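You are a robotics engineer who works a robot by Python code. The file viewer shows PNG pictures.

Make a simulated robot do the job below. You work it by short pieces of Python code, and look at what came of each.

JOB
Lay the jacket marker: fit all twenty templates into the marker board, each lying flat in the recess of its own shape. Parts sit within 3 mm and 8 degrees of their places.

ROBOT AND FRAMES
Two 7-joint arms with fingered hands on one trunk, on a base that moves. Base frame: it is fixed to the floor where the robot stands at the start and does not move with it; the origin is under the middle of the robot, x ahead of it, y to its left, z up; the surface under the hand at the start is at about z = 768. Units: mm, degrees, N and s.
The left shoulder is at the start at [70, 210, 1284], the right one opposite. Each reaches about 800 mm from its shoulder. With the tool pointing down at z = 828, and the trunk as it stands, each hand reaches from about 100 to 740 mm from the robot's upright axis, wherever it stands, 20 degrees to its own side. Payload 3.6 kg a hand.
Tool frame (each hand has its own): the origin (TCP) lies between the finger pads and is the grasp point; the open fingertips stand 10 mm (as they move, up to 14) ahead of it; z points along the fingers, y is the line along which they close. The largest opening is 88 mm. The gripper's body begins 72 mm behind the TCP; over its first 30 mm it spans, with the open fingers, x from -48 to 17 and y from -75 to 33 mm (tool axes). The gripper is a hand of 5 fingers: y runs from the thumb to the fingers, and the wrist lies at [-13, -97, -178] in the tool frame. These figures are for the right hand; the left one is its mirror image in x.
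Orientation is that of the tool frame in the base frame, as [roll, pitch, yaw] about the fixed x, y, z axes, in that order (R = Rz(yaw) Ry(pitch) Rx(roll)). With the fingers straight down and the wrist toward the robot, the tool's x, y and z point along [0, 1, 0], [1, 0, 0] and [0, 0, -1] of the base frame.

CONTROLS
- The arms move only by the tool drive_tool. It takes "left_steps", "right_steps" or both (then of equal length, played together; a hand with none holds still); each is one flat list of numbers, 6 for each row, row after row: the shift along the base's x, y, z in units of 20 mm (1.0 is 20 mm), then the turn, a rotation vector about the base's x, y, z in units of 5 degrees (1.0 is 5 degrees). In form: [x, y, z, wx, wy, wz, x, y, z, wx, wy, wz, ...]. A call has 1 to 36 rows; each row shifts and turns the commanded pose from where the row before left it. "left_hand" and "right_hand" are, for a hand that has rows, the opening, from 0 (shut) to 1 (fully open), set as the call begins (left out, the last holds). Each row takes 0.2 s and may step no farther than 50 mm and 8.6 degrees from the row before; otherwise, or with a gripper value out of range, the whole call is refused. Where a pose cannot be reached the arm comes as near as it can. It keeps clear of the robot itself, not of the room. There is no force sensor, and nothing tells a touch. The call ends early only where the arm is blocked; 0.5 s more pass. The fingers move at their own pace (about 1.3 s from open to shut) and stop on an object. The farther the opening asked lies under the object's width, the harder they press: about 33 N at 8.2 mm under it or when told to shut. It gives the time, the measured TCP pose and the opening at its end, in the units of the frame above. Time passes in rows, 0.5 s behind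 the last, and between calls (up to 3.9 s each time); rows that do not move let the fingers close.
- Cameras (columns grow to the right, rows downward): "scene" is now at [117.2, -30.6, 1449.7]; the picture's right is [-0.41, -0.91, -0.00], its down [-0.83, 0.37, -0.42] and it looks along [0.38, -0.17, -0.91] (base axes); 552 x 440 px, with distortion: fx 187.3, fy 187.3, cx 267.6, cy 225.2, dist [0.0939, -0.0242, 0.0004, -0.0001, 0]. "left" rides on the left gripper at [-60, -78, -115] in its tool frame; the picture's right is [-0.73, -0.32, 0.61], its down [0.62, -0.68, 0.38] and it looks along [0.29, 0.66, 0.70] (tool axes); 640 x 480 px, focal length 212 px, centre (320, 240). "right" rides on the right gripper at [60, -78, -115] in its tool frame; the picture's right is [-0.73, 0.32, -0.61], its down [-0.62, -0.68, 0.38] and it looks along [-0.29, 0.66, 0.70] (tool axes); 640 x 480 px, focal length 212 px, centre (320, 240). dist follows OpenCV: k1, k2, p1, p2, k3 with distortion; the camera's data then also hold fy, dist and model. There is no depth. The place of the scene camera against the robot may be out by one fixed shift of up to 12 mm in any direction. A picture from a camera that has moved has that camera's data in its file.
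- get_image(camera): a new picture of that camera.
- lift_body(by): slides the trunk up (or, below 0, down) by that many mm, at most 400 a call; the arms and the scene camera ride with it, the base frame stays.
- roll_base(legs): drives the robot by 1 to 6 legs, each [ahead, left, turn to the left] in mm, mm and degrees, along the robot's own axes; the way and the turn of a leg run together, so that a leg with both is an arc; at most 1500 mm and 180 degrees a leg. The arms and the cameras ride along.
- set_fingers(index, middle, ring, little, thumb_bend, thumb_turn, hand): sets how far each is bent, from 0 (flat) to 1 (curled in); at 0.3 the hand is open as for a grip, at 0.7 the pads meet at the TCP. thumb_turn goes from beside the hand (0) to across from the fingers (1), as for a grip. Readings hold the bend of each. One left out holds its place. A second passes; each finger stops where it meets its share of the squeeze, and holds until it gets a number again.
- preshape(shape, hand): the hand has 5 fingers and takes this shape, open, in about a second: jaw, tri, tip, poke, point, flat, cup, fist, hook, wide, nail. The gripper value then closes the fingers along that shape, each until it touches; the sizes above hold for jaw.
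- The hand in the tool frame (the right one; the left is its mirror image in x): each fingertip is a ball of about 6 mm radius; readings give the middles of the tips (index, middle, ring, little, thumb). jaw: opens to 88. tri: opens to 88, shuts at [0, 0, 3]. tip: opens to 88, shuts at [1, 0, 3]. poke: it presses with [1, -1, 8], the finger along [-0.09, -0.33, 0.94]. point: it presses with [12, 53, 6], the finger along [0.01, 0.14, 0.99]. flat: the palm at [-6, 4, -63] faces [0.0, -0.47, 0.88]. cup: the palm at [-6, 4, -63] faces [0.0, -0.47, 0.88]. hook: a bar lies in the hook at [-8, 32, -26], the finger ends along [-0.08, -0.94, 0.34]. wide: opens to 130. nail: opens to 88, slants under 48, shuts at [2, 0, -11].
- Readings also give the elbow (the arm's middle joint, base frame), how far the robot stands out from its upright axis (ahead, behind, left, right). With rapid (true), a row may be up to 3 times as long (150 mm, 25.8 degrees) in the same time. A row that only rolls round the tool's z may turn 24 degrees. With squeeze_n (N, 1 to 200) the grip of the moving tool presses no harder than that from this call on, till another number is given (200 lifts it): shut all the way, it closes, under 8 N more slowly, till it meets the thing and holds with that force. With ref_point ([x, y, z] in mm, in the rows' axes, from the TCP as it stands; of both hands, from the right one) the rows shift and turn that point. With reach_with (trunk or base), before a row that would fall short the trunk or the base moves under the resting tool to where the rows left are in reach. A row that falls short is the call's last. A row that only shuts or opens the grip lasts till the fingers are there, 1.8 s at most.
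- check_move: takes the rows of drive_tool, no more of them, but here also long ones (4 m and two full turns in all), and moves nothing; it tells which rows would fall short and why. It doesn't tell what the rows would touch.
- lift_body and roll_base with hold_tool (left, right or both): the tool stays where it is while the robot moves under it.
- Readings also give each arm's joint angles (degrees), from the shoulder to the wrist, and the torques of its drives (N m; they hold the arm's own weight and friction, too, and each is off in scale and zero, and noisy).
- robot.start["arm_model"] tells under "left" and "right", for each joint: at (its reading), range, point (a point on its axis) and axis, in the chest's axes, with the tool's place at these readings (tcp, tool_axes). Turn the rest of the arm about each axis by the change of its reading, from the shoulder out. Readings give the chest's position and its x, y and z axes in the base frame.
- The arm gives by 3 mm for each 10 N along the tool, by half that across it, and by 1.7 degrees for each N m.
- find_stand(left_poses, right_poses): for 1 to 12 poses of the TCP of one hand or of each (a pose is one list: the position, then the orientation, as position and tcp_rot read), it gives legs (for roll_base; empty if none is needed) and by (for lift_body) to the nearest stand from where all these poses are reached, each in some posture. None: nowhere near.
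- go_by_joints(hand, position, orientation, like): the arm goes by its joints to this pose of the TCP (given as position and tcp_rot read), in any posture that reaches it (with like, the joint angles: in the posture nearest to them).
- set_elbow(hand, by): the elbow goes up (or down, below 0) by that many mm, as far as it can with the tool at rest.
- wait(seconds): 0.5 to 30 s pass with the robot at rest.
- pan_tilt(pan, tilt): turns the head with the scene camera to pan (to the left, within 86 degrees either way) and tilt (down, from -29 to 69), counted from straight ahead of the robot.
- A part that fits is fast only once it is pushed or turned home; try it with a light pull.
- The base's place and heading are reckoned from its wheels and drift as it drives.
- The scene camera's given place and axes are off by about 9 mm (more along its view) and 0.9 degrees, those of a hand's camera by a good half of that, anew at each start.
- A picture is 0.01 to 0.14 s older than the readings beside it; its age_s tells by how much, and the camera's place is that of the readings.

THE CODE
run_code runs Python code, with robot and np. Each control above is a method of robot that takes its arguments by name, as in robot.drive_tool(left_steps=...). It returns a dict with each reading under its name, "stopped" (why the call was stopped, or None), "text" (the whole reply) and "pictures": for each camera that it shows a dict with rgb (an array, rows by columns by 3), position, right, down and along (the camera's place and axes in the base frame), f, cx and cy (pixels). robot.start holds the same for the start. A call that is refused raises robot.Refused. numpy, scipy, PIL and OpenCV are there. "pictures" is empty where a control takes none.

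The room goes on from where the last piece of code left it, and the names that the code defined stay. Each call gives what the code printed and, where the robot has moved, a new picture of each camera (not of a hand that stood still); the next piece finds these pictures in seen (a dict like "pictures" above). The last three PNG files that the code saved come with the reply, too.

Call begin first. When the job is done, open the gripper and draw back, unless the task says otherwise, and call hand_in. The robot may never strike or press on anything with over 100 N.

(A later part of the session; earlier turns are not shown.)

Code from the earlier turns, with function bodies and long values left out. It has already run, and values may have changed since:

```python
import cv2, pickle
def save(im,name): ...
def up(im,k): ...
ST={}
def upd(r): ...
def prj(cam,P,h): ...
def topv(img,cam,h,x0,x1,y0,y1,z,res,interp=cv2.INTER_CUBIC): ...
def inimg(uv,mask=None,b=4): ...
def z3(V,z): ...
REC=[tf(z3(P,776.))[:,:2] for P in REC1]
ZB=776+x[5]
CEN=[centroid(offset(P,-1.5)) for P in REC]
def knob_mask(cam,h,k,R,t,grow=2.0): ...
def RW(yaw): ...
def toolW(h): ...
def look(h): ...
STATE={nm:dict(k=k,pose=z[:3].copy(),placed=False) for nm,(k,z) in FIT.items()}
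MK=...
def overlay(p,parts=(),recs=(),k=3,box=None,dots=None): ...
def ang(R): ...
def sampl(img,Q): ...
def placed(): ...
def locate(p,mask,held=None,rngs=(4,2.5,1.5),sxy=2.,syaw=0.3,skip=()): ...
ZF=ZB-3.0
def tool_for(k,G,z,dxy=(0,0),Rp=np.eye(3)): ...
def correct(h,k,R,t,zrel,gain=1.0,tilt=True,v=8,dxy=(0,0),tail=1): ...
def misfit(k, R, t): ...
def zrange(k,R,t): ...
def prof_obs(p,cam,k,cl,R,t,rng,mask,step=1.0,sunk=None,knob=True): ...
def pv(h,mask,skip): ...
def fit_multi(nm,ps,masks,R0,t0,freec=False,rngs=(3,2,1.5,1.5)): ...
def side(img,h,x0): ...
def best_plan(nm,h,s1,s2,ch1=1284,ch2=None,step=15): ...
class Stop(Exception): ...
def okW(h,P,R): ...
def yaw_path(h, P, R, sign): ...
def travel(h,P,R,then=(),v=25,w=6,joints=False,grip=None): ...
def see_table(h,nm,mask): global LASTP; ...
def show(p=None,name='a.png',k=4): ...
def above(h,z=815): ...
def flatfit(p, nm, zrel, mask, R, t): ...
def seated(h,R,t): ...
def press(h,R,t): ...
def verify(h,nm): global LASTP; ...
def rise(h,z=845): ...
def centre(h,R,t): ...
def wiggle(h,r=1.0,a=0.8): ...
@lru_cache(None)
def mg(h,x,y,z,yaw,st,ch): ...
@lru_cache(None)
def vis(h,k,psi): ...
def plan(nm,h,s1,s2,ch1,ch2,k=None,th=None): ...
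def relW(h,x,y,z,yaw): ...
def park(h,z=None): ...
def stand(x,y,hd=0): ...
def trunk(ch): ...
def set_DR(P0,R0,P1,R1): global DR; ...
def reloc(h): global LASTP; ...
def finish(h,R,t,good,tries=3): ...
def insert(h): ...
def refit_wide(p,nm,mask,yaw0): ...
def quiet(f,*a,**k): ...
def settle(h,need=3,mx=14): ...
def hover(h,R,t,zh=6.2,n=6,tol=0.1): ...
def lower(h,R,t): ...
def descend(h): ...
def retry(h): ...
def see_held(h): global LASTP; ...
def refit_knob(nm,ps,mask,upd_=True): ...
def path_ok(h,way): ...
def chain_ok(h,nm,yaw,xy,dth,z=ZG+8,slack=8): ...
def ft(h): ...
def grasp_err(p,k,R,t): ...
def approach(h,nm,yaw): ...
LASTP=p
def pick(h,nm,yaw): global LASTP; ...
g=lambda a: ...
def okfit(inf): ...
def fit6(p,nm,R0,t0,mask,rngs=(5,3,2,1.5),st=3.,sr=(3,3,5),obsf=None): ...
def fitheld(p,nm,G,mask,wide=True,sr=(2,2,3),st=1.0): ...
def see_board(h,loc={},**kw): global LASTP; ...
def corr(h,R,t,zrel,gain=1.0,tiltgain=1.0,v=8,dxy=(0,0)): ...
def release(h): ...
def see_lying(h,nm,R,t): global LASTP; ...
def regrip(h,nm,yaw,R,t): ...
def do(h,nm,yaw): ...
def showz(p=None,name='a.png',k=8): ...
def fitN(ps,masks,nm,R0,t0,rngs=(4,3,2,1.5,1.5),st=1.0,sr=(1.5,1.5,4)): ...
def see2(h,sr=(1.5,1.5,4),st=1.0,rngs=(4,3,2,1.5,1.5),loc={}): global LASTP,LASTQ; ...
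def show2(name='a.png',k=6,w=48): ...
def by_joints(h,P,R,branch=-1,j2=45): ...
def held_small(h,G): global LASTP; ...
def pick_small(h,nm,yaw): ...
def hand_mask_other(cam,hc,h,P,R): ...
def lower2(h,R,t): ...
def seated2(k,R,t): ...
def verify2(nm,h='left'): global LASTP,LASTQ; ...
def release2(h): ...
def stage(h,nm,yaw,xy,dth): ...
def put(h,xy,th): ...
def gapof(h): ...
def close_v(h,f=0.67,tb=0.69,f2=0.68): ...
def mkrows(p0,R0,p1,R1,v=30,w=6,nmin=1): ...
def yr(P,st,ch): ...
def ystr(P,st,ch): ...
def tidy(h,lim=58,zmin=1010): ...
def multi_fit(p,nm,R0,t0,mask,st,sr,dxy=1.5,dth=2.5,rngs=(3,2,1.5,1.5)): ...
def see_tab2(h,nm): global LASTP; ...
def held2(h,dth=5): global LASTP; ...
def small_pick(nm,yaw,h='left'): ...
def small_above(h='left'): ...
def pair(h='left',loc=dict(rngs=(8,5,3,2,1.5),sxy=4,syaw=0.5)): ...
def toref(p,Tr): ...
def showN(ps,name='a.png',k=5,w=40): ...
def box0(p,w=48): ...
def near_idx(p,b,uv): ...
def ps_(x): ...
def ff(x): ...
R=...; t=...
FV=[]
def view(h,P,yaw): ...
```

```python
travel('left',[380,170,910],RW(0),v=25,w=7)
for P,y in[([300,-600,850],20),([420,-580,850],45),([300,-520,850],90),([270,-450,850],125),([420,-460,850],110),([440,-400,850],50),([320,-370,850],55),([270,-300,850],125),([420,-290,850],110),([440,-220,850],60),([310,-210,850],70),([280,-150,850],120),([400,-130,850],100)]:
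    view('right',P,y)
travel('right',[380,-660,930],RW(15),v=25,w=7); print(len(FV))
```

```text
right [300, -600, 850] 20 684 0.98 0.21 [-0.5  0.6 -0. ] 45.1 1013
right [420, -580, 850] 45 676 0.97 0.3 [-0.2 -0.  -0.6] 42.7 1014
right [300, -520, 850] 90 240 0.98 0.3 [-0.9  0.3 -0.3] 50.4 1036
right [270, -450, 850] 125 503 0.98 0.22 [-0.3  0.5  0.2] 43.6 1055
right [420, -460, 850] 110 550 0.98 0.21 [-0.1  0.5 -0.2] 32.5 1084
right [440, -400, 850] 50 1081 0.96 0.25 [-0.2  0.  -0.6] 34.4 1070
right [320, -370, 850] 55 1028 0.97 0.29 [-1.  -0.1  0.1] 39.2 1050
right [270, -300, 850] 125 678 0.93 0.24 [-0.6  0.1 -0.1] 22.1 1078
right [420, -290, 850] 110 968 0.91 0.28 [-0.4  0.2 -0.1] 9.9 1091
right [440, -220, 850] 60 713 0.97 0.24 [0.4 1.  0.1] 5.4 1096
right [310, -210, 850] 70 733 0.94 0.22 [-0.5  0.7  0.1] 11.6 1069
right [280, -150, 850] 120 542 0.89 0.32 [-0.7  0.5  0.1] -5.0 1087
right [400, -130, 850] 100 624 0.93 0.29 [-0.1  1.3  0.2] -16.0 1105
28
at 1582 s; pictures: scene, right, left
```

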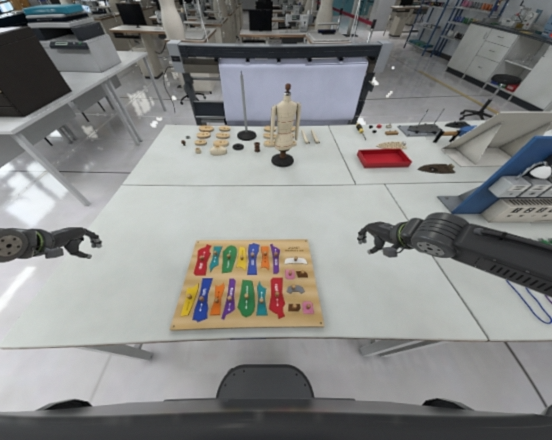

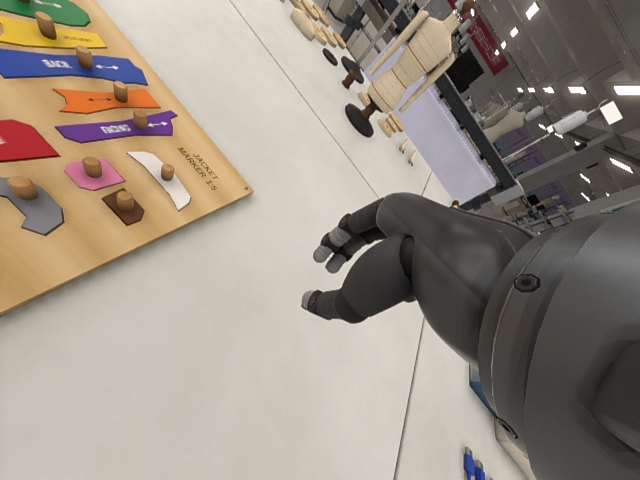

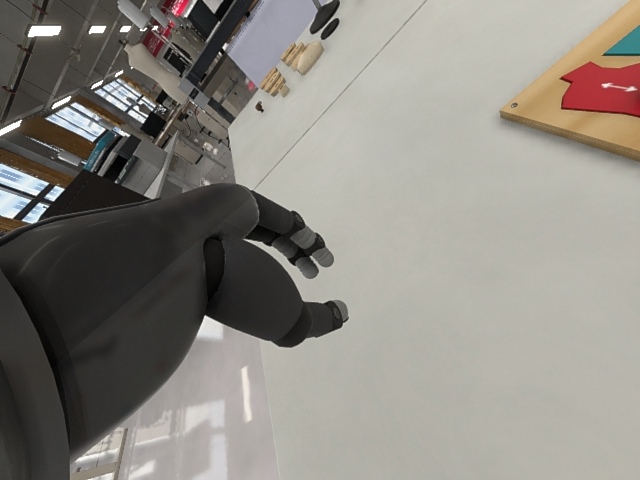

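```python
PW,QM=2.0,0.4
for p in FV:
    m=p['m'].copy()
    for nm,S in placed(): m|=knob_mask(p['c'],p['cam'],S['k'],S['R'],S['t'],2.5)
    p['m2']=m
RES={}
for nm,S in sorted(STATE.items(),key=lambda x:x[1]['k']):
    k=S['k']; c=[]
    for p in FV:
        uv=prj(p['c'],z3(REC[k],ZB),p['cam'])
        if not np.isfinite(uv).all(): continue
        g=inimg(uv,p['m']).mean(); d=np.linalg.norm(p['c'][1]-np.r_[CEN[k],ZB])
        if g>0.7 and d<340: c.append((d/g,p))
    c.sort(key=lambda x:x[0]); ps=[x[1] for x in c if x[1]['cam']=='left'][:5]+[x[1] for x in c if x[1]['cam']=='right'][:5]
    o=[]
    for z0 in(0,3):
        R,t,inf=fitN(ps,[p['m2'] for p in ps],nm,np.eye(3),np.r_[CEN[k],ZF+z0],rngs=(4,3,2,1.5,1.5),st=3,sr=(4,4,4)); o.append((inf['fr'],R,t,inf))
    fr,R,t,inf=max(o,key=lambda x:x[0]); RES[nm]=(R,t,ps)
    print(f'{k:2d} {nm:8s} views {len(ps):2d}',np.r_[t-np.r_[CEN[k],ZF],ang(R)].round(2),'corner z',np.round(zrange(k,R,t),1),'fr',fr,'e',inf['e'],'| z from 0/3:',[round(x[2][2]-ZF,1) for x in o])
```

```text
0 redN     views  7 [-0.39  0.34  0.07 -0.67  0.06 -0.33] corner z [-0.3  0.4] fr 1.0 e 0.16 | z from 0/3: [np.float64(0.1), np.float64(0.1)]
 1 tealL    views  8 [-0.13  0.43 -0.01 -0.89  0.03 -0.29] corner z [-0.3  0.3] fr 0.97 e 0.19 | z from 0/3: [np.float64(-0.0), np.float64(-0.0)]
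 2 greenN   views  9 [-0.52 -0.67 -0.02 -0.39  0.19 -0.11] corner z [-0.3  0.3] fr 0.98 e 0.19 | z from 0/3: [np.float64(-0.0), np.float64(-0.0)]
 3 yellowM  views  9 [-0.58 -0.24 -0.05  0.05  0.01 -0.03] corner z [-0.1 -0. ] fr 0.99 e 0.1 | z from 0/3: [np.float64(-0.0), np.float64(-0.0)]
 4 blueL    views  7 [ 0.08 -0.74  0.03 -0.    0.07 -0.1 ] corner z [-0.   0.1] fr 0.94 e 0.19 | z from 0/3: [np.float64(0.0), np.float64(0.0)]
 5 orangeR  views  9 [-0.19 -0.42  0.01 -0.27  0.   -0.24] corner z [-0.1  0.1] fr 0.99 e 0.14 | z from 0/3: [np.float64(0.0), np.float64(0.0)]
 6 purpleR  views  8 [ 0.44 -0.05  0.02 -0.6   0.12  0.18] corner z [-0.3  0.3] fr 0.92 e 0.37 | z from 0/3: [np.float64(0.0), np.float64(0.0)]
 7 yellowL  views  7 [-0.57  0.72 -0.07 -0.42  0.04 -0.09] corner z [-0.2  0. ] fr 1.0 e 0.1 | z from 0/3: [np.float64(-0.1), np.float64(-0.1)]
 8 blueM    views  8 [-0.56 -0.42  0.31 -1.63 -0.3   0.27] corner z [-0.5  1.2] fr 0.93 e 0.31 | z from 0/3: [np.float64(0.3), np.float64(0.6)]
 9 orangeL  views 10 [ 0.51 -0.13 -0.13 -0.38 -0.05 -0.08] corner z [-0.3  0. ] fr 1.0 e 0.14 | z from 0/3: [np.float64(-0.1), np.float64(-0.1)]
10 purpleL  views 10 [-0.73 -0.34  0.05 -0.87  0.04 -0.4 ] corner z [-0.2  0.4] fr 0.91 e 0.35 | z from 0/3: [np.float64(0.1), np.float64(0.0)]
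11 greenF   views  8 [-0.74  0.54 -0.17 -0.47 -0.04  0.33] corner z [-0.4  0. ] fr 0.96 e 0.17 | z from 0/3: [np.float64(-0.2), np.float64(-0.2)]
12 tealR    views 10 [ 0.1   0.06  0.02 -0.57 -0.08 -0.56] corner z [-0.2  0.2] fr 0.95 e 0.28 | z from 0/3: [np.float64(0.0), np.float64(0.0)]
13 redF     views 10 [-0.18  0.52  0.09 -0.05 -0.01  0.23] corner z [0.1 0.1] fr 0.99 e 0.22 | z from 0/3: [np.float64(0.1), np.float64(0.1)]
14 white    views 10 [-0.14  0.63 -0.09  0.02  0.35 -0.1 ] corner z [-0.2  0. ] fr 1.0 e 0.1 | z from 0/3: [np.float64(-0.1), np.float64(-0.1)]
15 pinkN    views 10 [-0.47  0.03 -0.1  -0.19  0.15 -1.02] corner z [-0.2 -0. ] fr 1.0 e 0.1 | z from 0/3: [np.float64(-0.1), np.float64(-0.1)]
16 brown1   views 10 [ 0.92  0.57  0.01 -0.38 -0.58 -0.11] corner z [-0.2  0.2] fr 0.91 e 0.17 | z from 0/3: [np.float64(0.0), np.float64(0.0)]
17 grey     views  9 [ 0.27  0.68  0.04  0.15 -0.39 -0.75] corner z [-0.1  0.2] fr 0.99 e 0.18 | z from 0/3: [np.float64(0.0), np.float64(0.0)]
18 brown2   views 10 [-0.56  1.17  0.12  0.29  0.57 -0.19] corner z [-0.1  0.3] fr 0.77 e 0.24 | z from 0/3: [np.float64(0.1), np.float64(0.2)]
19 pinkF    views  8 [-0.48  0.7  -0.14 -0.05  0.02  0.37] corner z [-0.2 -0.1] fr 1.0 e 0.12 | z from 0/3: [np.float64(-0.1), np.float64(-0.1)]
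at 1582 s; pictures: none, as the robot has not moved
```

```python
def crop_part(p,k,pad=10,kk=3,ov=None):
    uv=prj(p['c'],z3(REC[k],ZB),p['cam']); a=np.maximum(uv.min(0)-pad,0).astype(int); b=np.minimum(uv.max(0)+pad,[640,480]).astype(int)
    im=overlay(p,ov or (),[k] if ov else (),k=kk,box=(a[0],a[1],b[0],b[1])); return im
def tile(ims,W=1700):
    rows=[];cur=[];w=0
    for im in ims:
        if w+im.shape[1]>W and cur: rows.append(cur);cur=[];w=0
        cur.append(im);w+=im.shape[1]
    rows.append(cur); out=[]
    for r in rows:
        H=max(i.shape[0] for i in r); x=np.hstack([np.pad(i,((0,H-i.shape[0]),(0,0),(0,0))) for i in r]); out.append(np.pad(x,((0,0),(0,max(0,W-x.shape[1])),(0,0)))[:,:W])
    return np.vstack(out)
R,t,ps=RES['blueM']
for p in ps: print(p['cam'],(p['c'][1]-np.r_[CEN[8],ZB]).round())
save(tile([crop_part(p,8,kk=3) for p in ps]),'a.png')
```

```text
left [-39.  12. 185.]
left [ -8. 103. 183.]
left [118. 120. 184.]
right [  -8. -110.  194.]
right [ 76. -80. 197.]
right [ -51. -123.  195.]
right [ -53. -260.  196.]
right [ 115. -247.  196.]
at 1582 s; pictures: a.png
```

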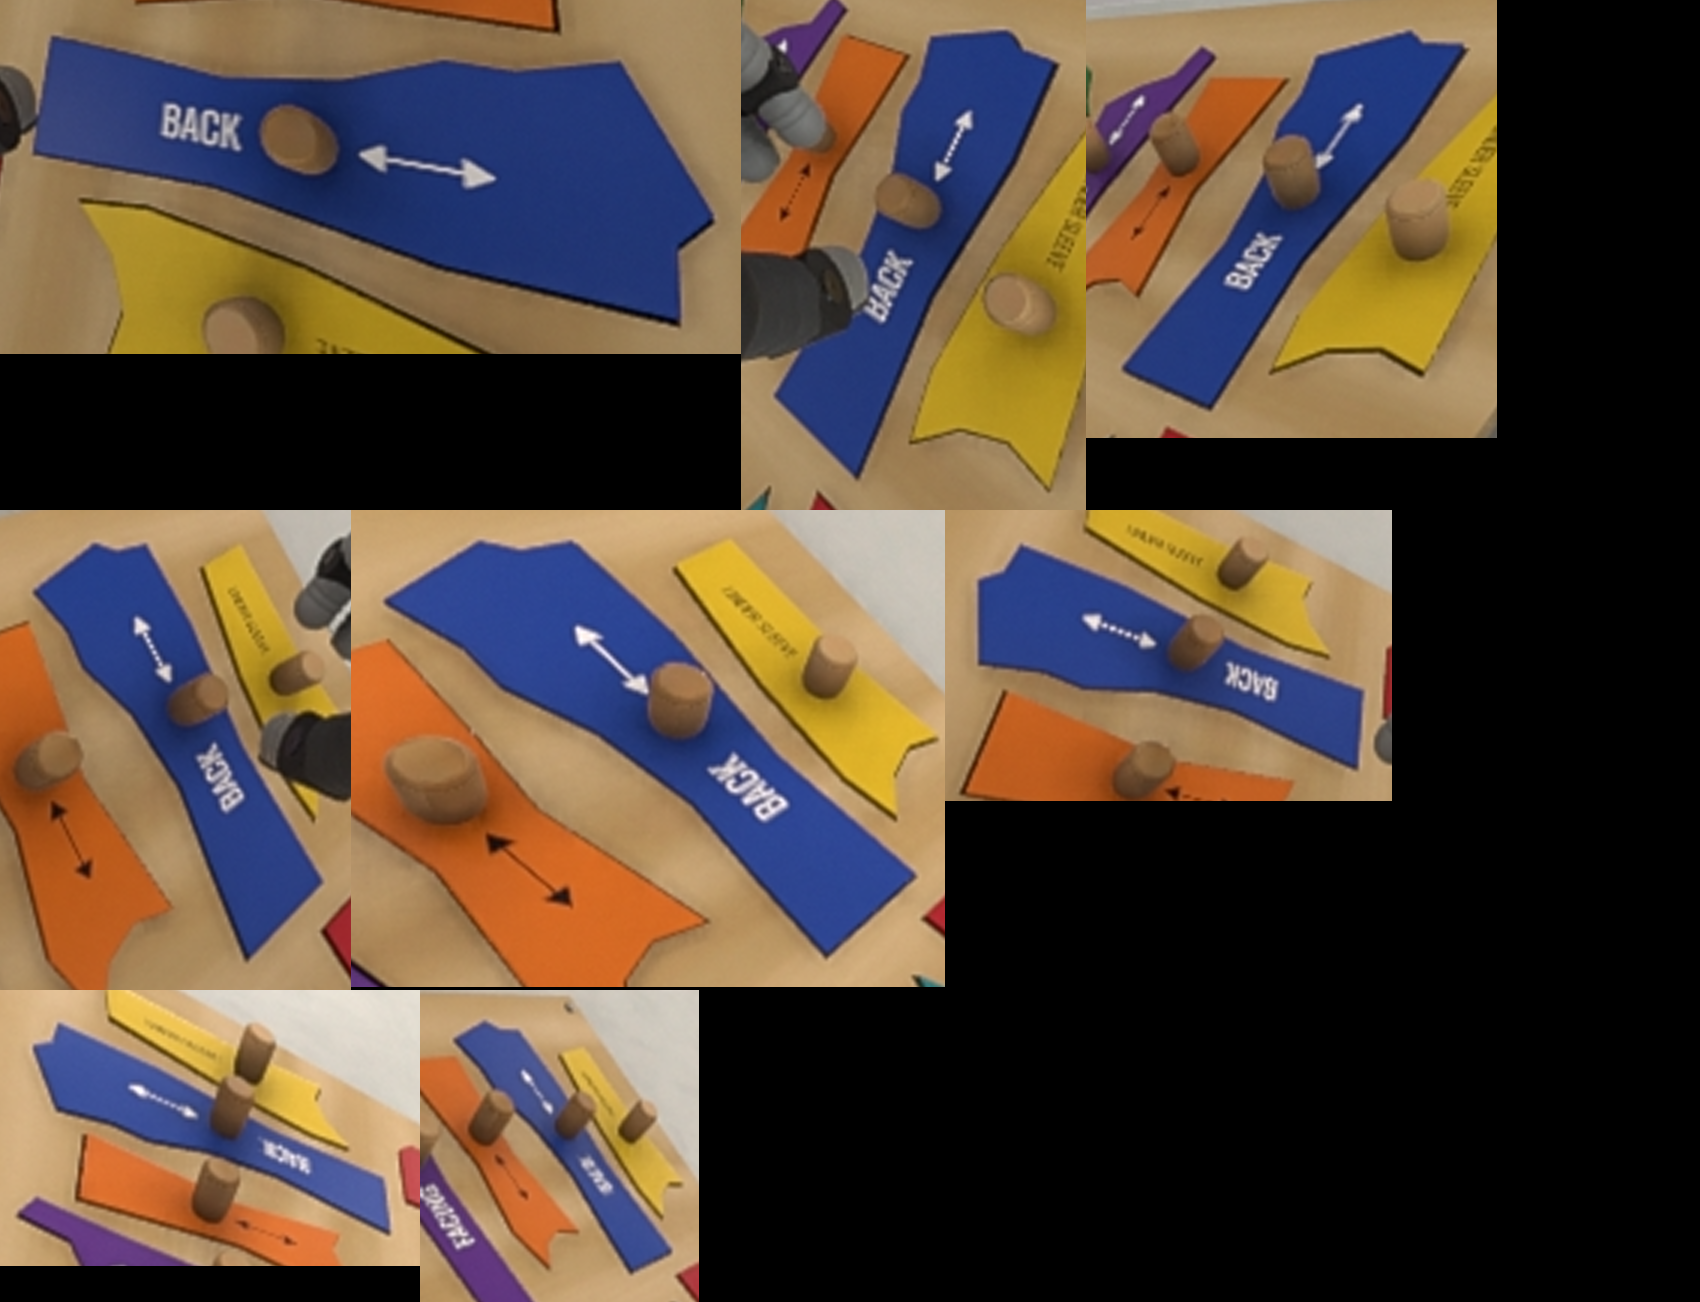

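```python
n0=len(FV)
for P,y in[([300,-200,822],70),([330,-230,822],45),([250,-190,822],100)]: view('right',P,y)
rise('right',870); travel('right',[380,-660,930],RW(15),v=25,w=7)
for P,y in[([290,-90,822],-75),([250,-100,822],-105)]: view('left',P,y)
rise('left',870); travel('left',[380,170,910],RW(0),v=25,w=7)
ps=FV[n0:]
for p in ps:
    m=p['m'].copy()
    for nm,S in placed(): m|=knob_mask(p['c'],p['cam'],S['k'],S['R'],S['t'],2.5)
    p['m2']=m
for PW in(2.0,0.1):
  for nm in('blueM','orangeL','yellowL'):
    k=STATE[nm]['k']; pp=ps+RES[nm][2][:3]
    R,t,inf=fitN(pp,[p['m2'] for p in pp],nm,np.eye(3),np.r_[CEN[k],ZF],rngs=(4,3,2,1.5,1.5),st=3,sr=(4,4,4)); print(PW,nm,np.r_[t-np.r_[CEN[k],ZF],ang(R)].round(2),np.round(zrange(k,R,t),1),inf['fr'],inf['e'])
PW=2.0
save(tile([crop_part(p,8,pad=18,kk=4) for p in ps],1900),'a.png')
```

```text
right [300, -200, 822] 70 598 0.94 0.23 [-0.3  0.7 -0.5] 9.4 1066
right [330, -230, 822] 45 820 0.96 0.23 [-1.3  0.3 -0.5] 12.1 1046
right [250, -190, 822] 100 502 0.93 0.22 [-1.1  0.9 -0.6] 4.7 1103
left [290, -90, 822] -75 491 0.99 0.15 [-0.7  0.9  0.5] 74.6 1157
left [250, -100, 822] -105 310 0.99 0.16 [-0.8  0.5  0.2] 71.3 1149
2.0 blueM [-0.55 -0.36  0.11 -0.04 -0.12  0.36] [-0.   0.3] 0.94 0.22
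2.0 orangeL [ 0.53 -0.09 -0.15 -0.01  0.   -0.05] [-0.2 -0.1] 1.0 0.13
2.0 yellowL [-0.58  0.72 -0.07 -0.4   0.1  -0.09] [-0.3  0.1] 1.0 0.11
0.1 blueM [-0.56 -0.34  0.07 -0.21 -0.12  0.38] [-0.1  0.3] 0.93 0.22
0.1 orangeL [ 0.53 -0.09 -0.12 -0.31  0.   -0.06] [-0.2 -0. ] 1.0 0.13
0.1 yellowL [-0.58  0.72 -0.08 -0.29  0.08 -0.08] [-0.2  0. ] 1.0 0.12
at 1611 s; pictures: scene, a.png
```

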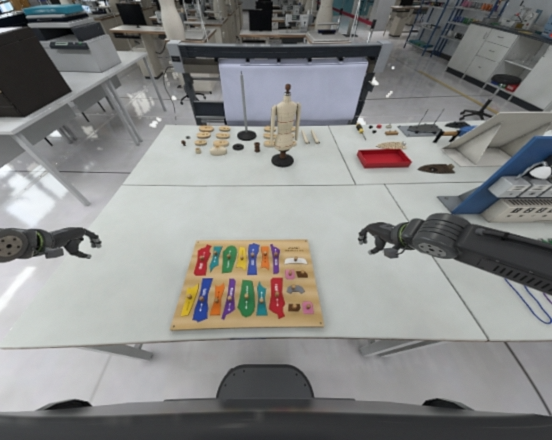

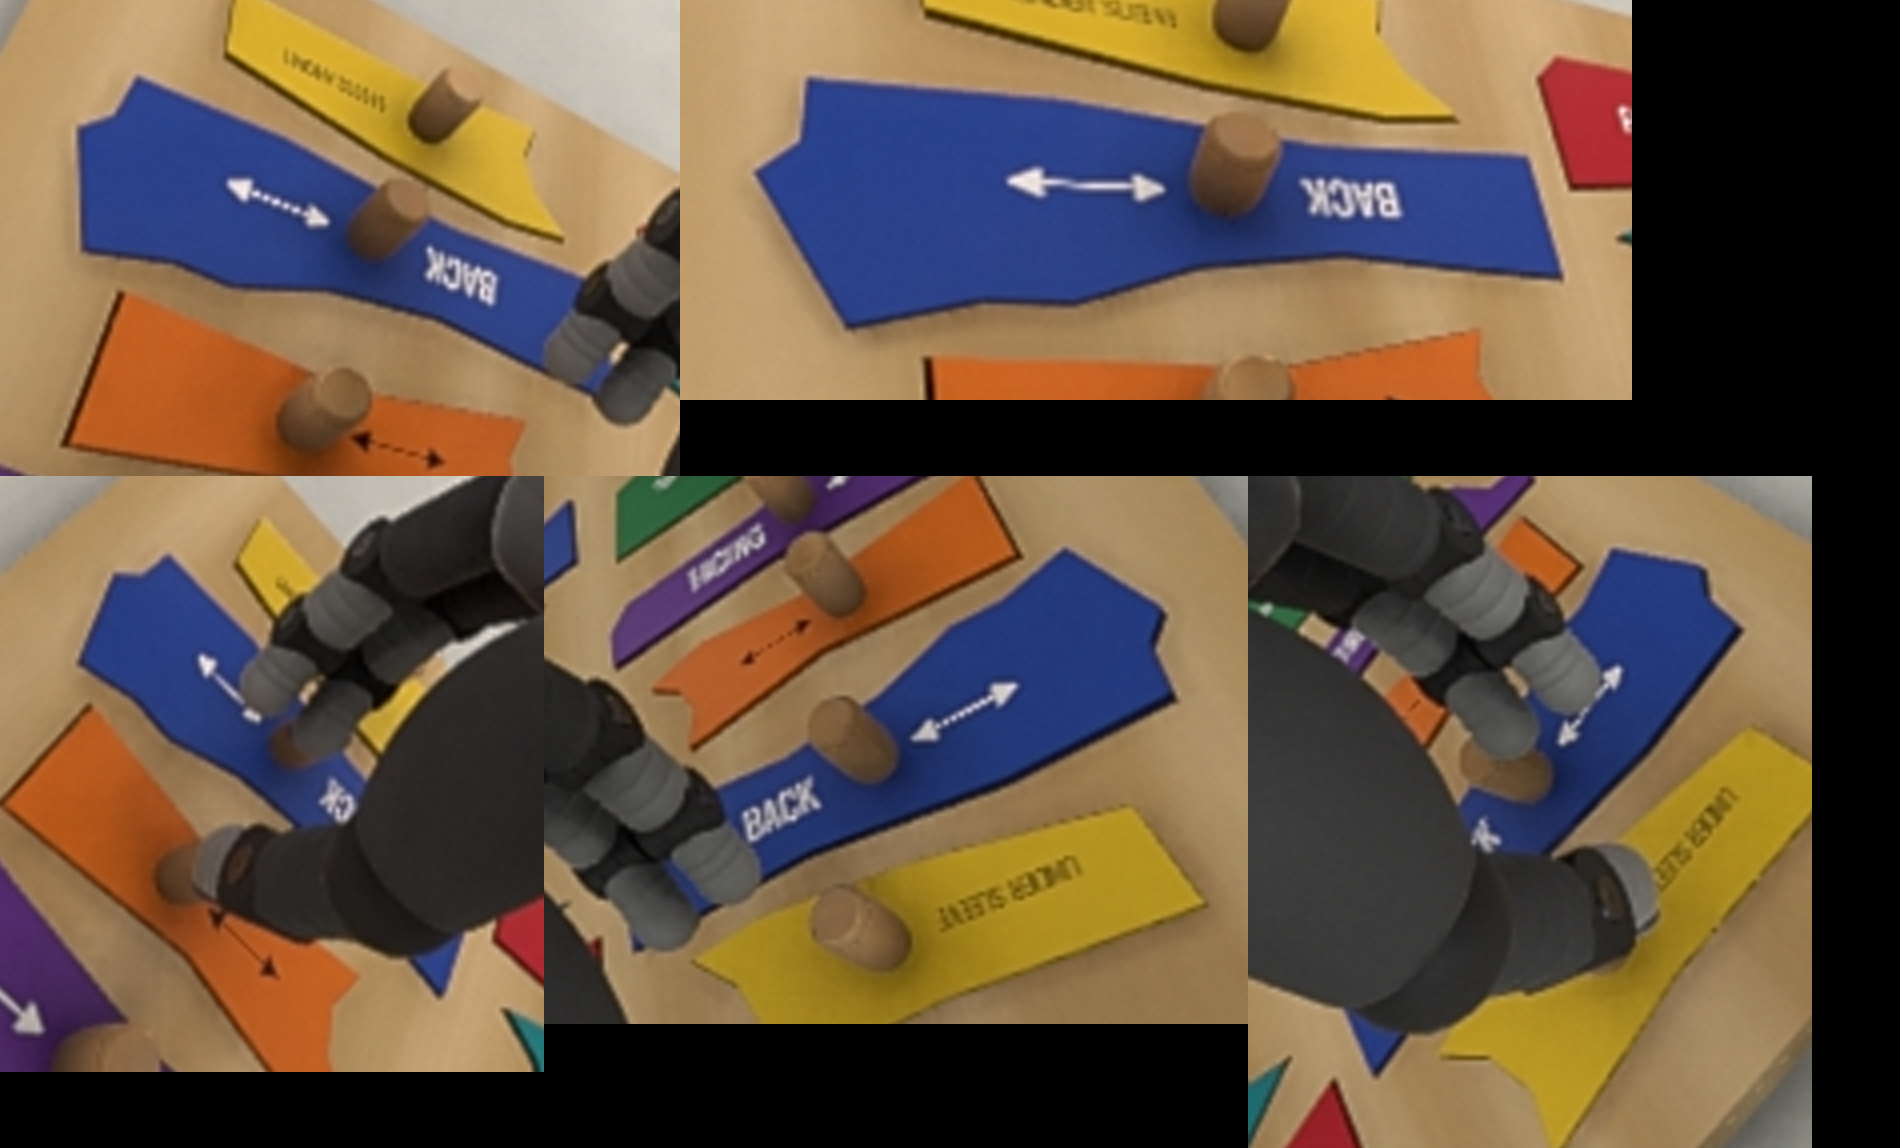

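```python
A=REC[15]-CEN[15]; B=-(REC[19]-CEN[19]); print(A.round(1)); print(B.round(1))
if len(A)==len(B): print('pink outline difference per corner',min((np.linalg.norm(A-np.roll(B,s,0),axis=1) for s in range(len(A))),key=lambda d:d.max()).round(2))
x0,x1,y0,y1,res=185,530,-545,-50,0.33
st=[]
X,Y=np.meshgrid(x1-np.arange(int((x1-x0)/res))*res,y1-np.arange(int((y1-y0)/res))*res,indexing='ij')
for p in FV:
    im=topv(p['rgb'],p['c'],p['cam'],x0,x1,y0,y1,773,res).astype(np.float32); ok_=topv(((p['m']==0)*255).astype(np.uint8),p['c'],p['cam'],x0,x1,y0,y1,773,res,cv2.INTER_NEAREST)>0
    d=np.hypot(X-p['c'][1][0],Y-p['c'][1][1]); im[~(ok_&(d<260))]=np.nan; st.append(im.astype(np.float16))
import warnings
with warnings.catch_warnings():
    warnings.simplefilter('ignore'); M=np.nan_to_num(np.nanmedian(np.array(st,np.float32),0)).astype(np.uint8)
save(M,'a.png')
```

```text
[[-11.9  17.5]
 [-19.2  10.2]
 [-19.  -10.5]
 [-11.4 -17.8]
 [ 18.5 -16.5]
 [ 18.1  16.9]]
[[ 18.5 -16.4]
 [ 18.1  16.8]
 [-11.9  17.5]
 [-19.2  10.1]
 [-18.9 -10.5]
 [-11.5 -17.8]]
pink outline difference per corner [0.03 0.1  0.07 0.06 0.07 0.05]
at 1611 s; pictures: a.png
```

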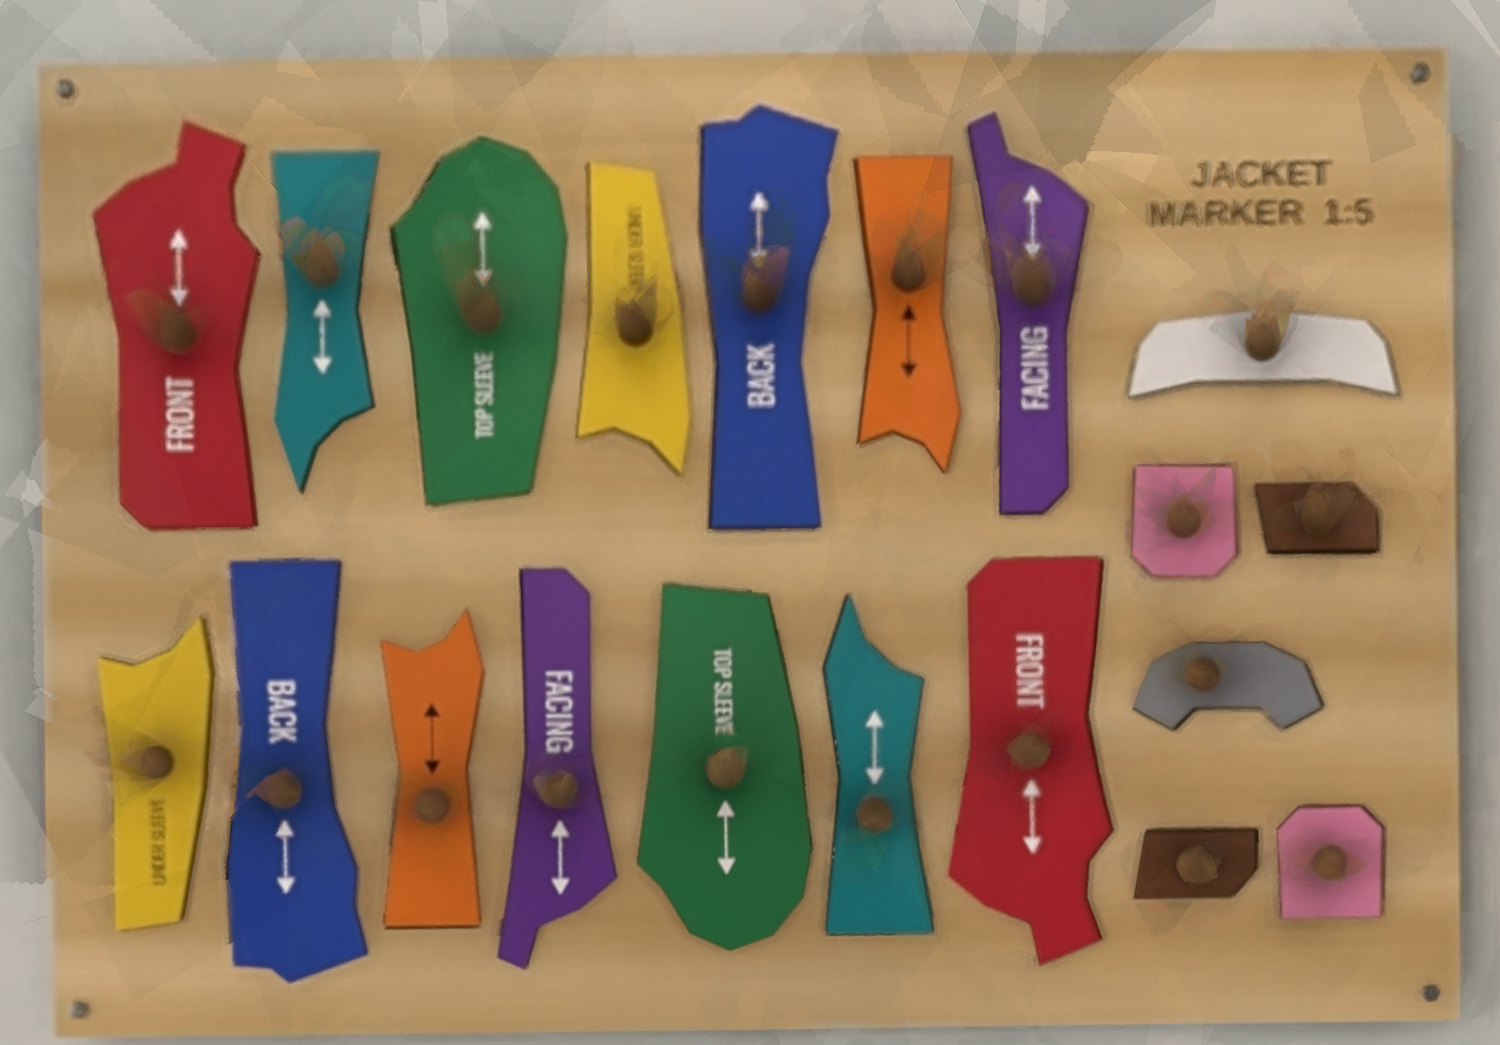

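```python
travel('left',[320,120,990],RW(0),v=25,w=7,grip=1.0)
travel('right',[320,-700,990],RW(0),v=25,w=7,grip=1.0)
upd(robot.wait(seconds=2))
print(ST['left_gripper_width'],ST['right_gripper_width'],toolW('left')[0],toolW('right')[0])
im=robot.get_image(camera='scene')['pictures']['scene']['rgb']; save(up(im,2),'a.png')
```

```text
82.3 82.8 [319.81134612 120.43781329 991.2       ] [ 320.27108168 -700.27716077  991.2       ]
at 1616 s; pictures: scene, right, left, a.png
```

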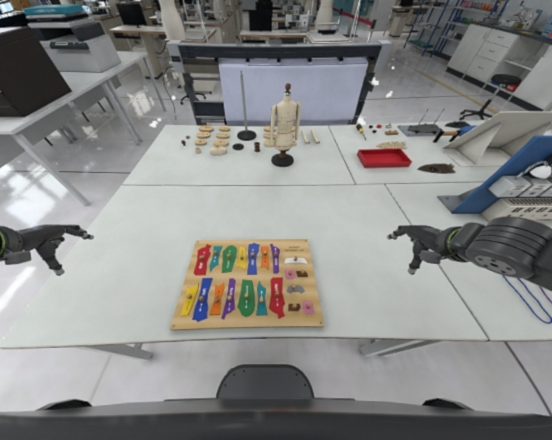

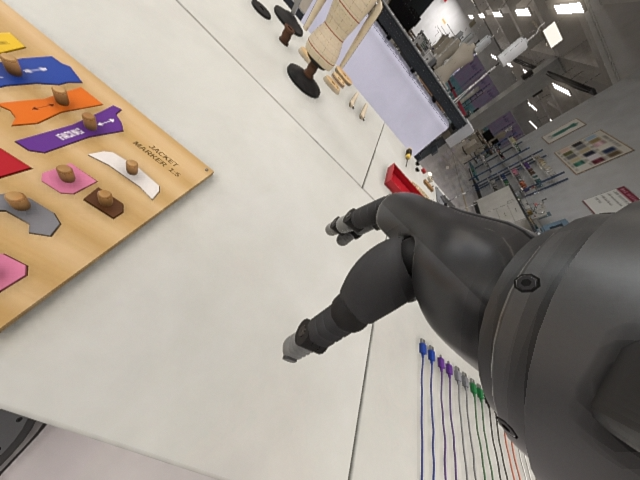

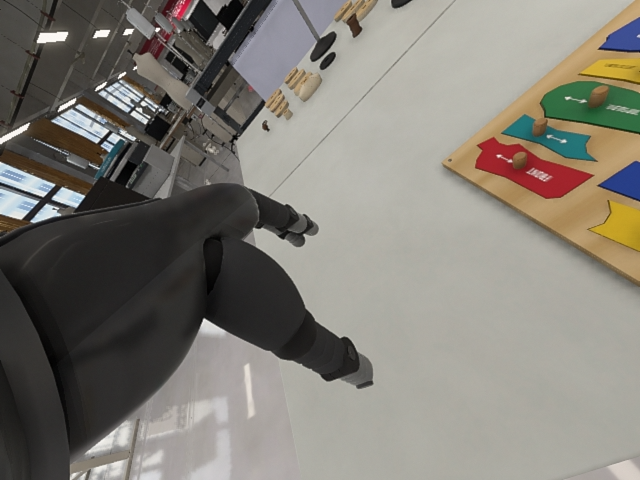

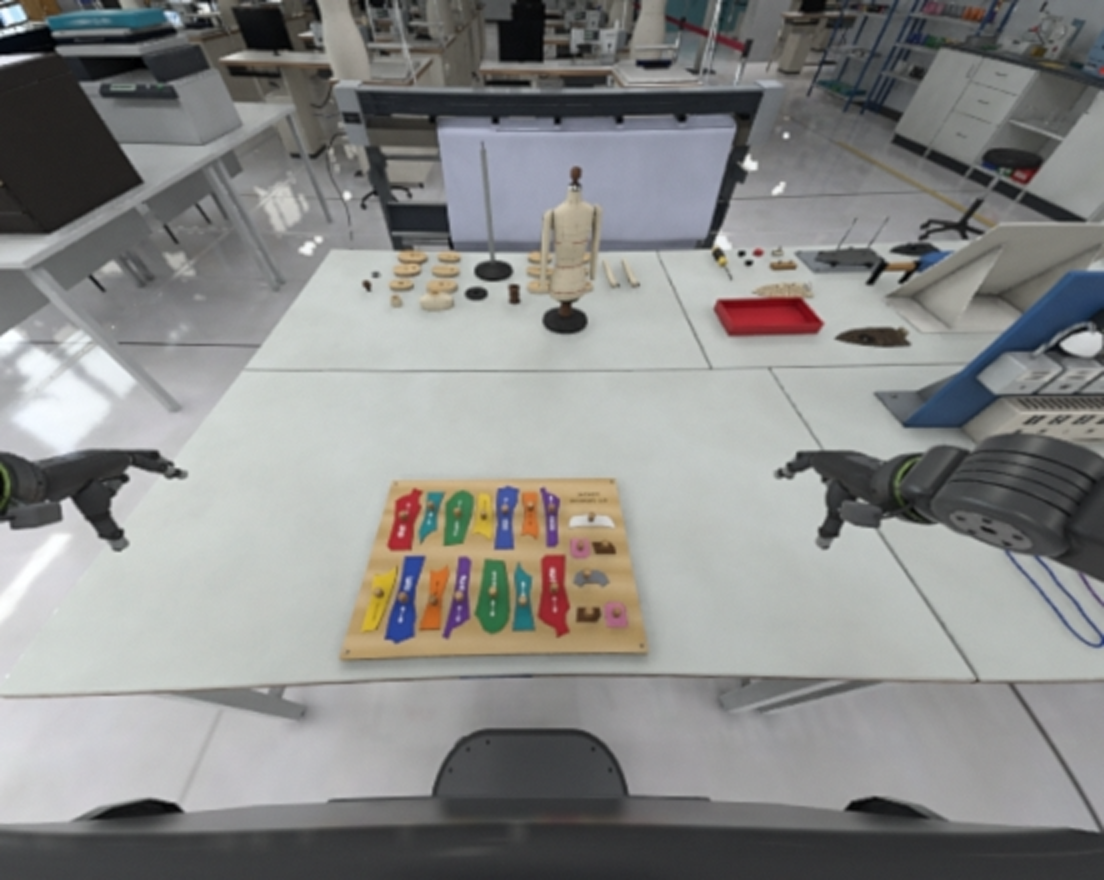

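Request:
hand_in()

```text
Handed in.
```

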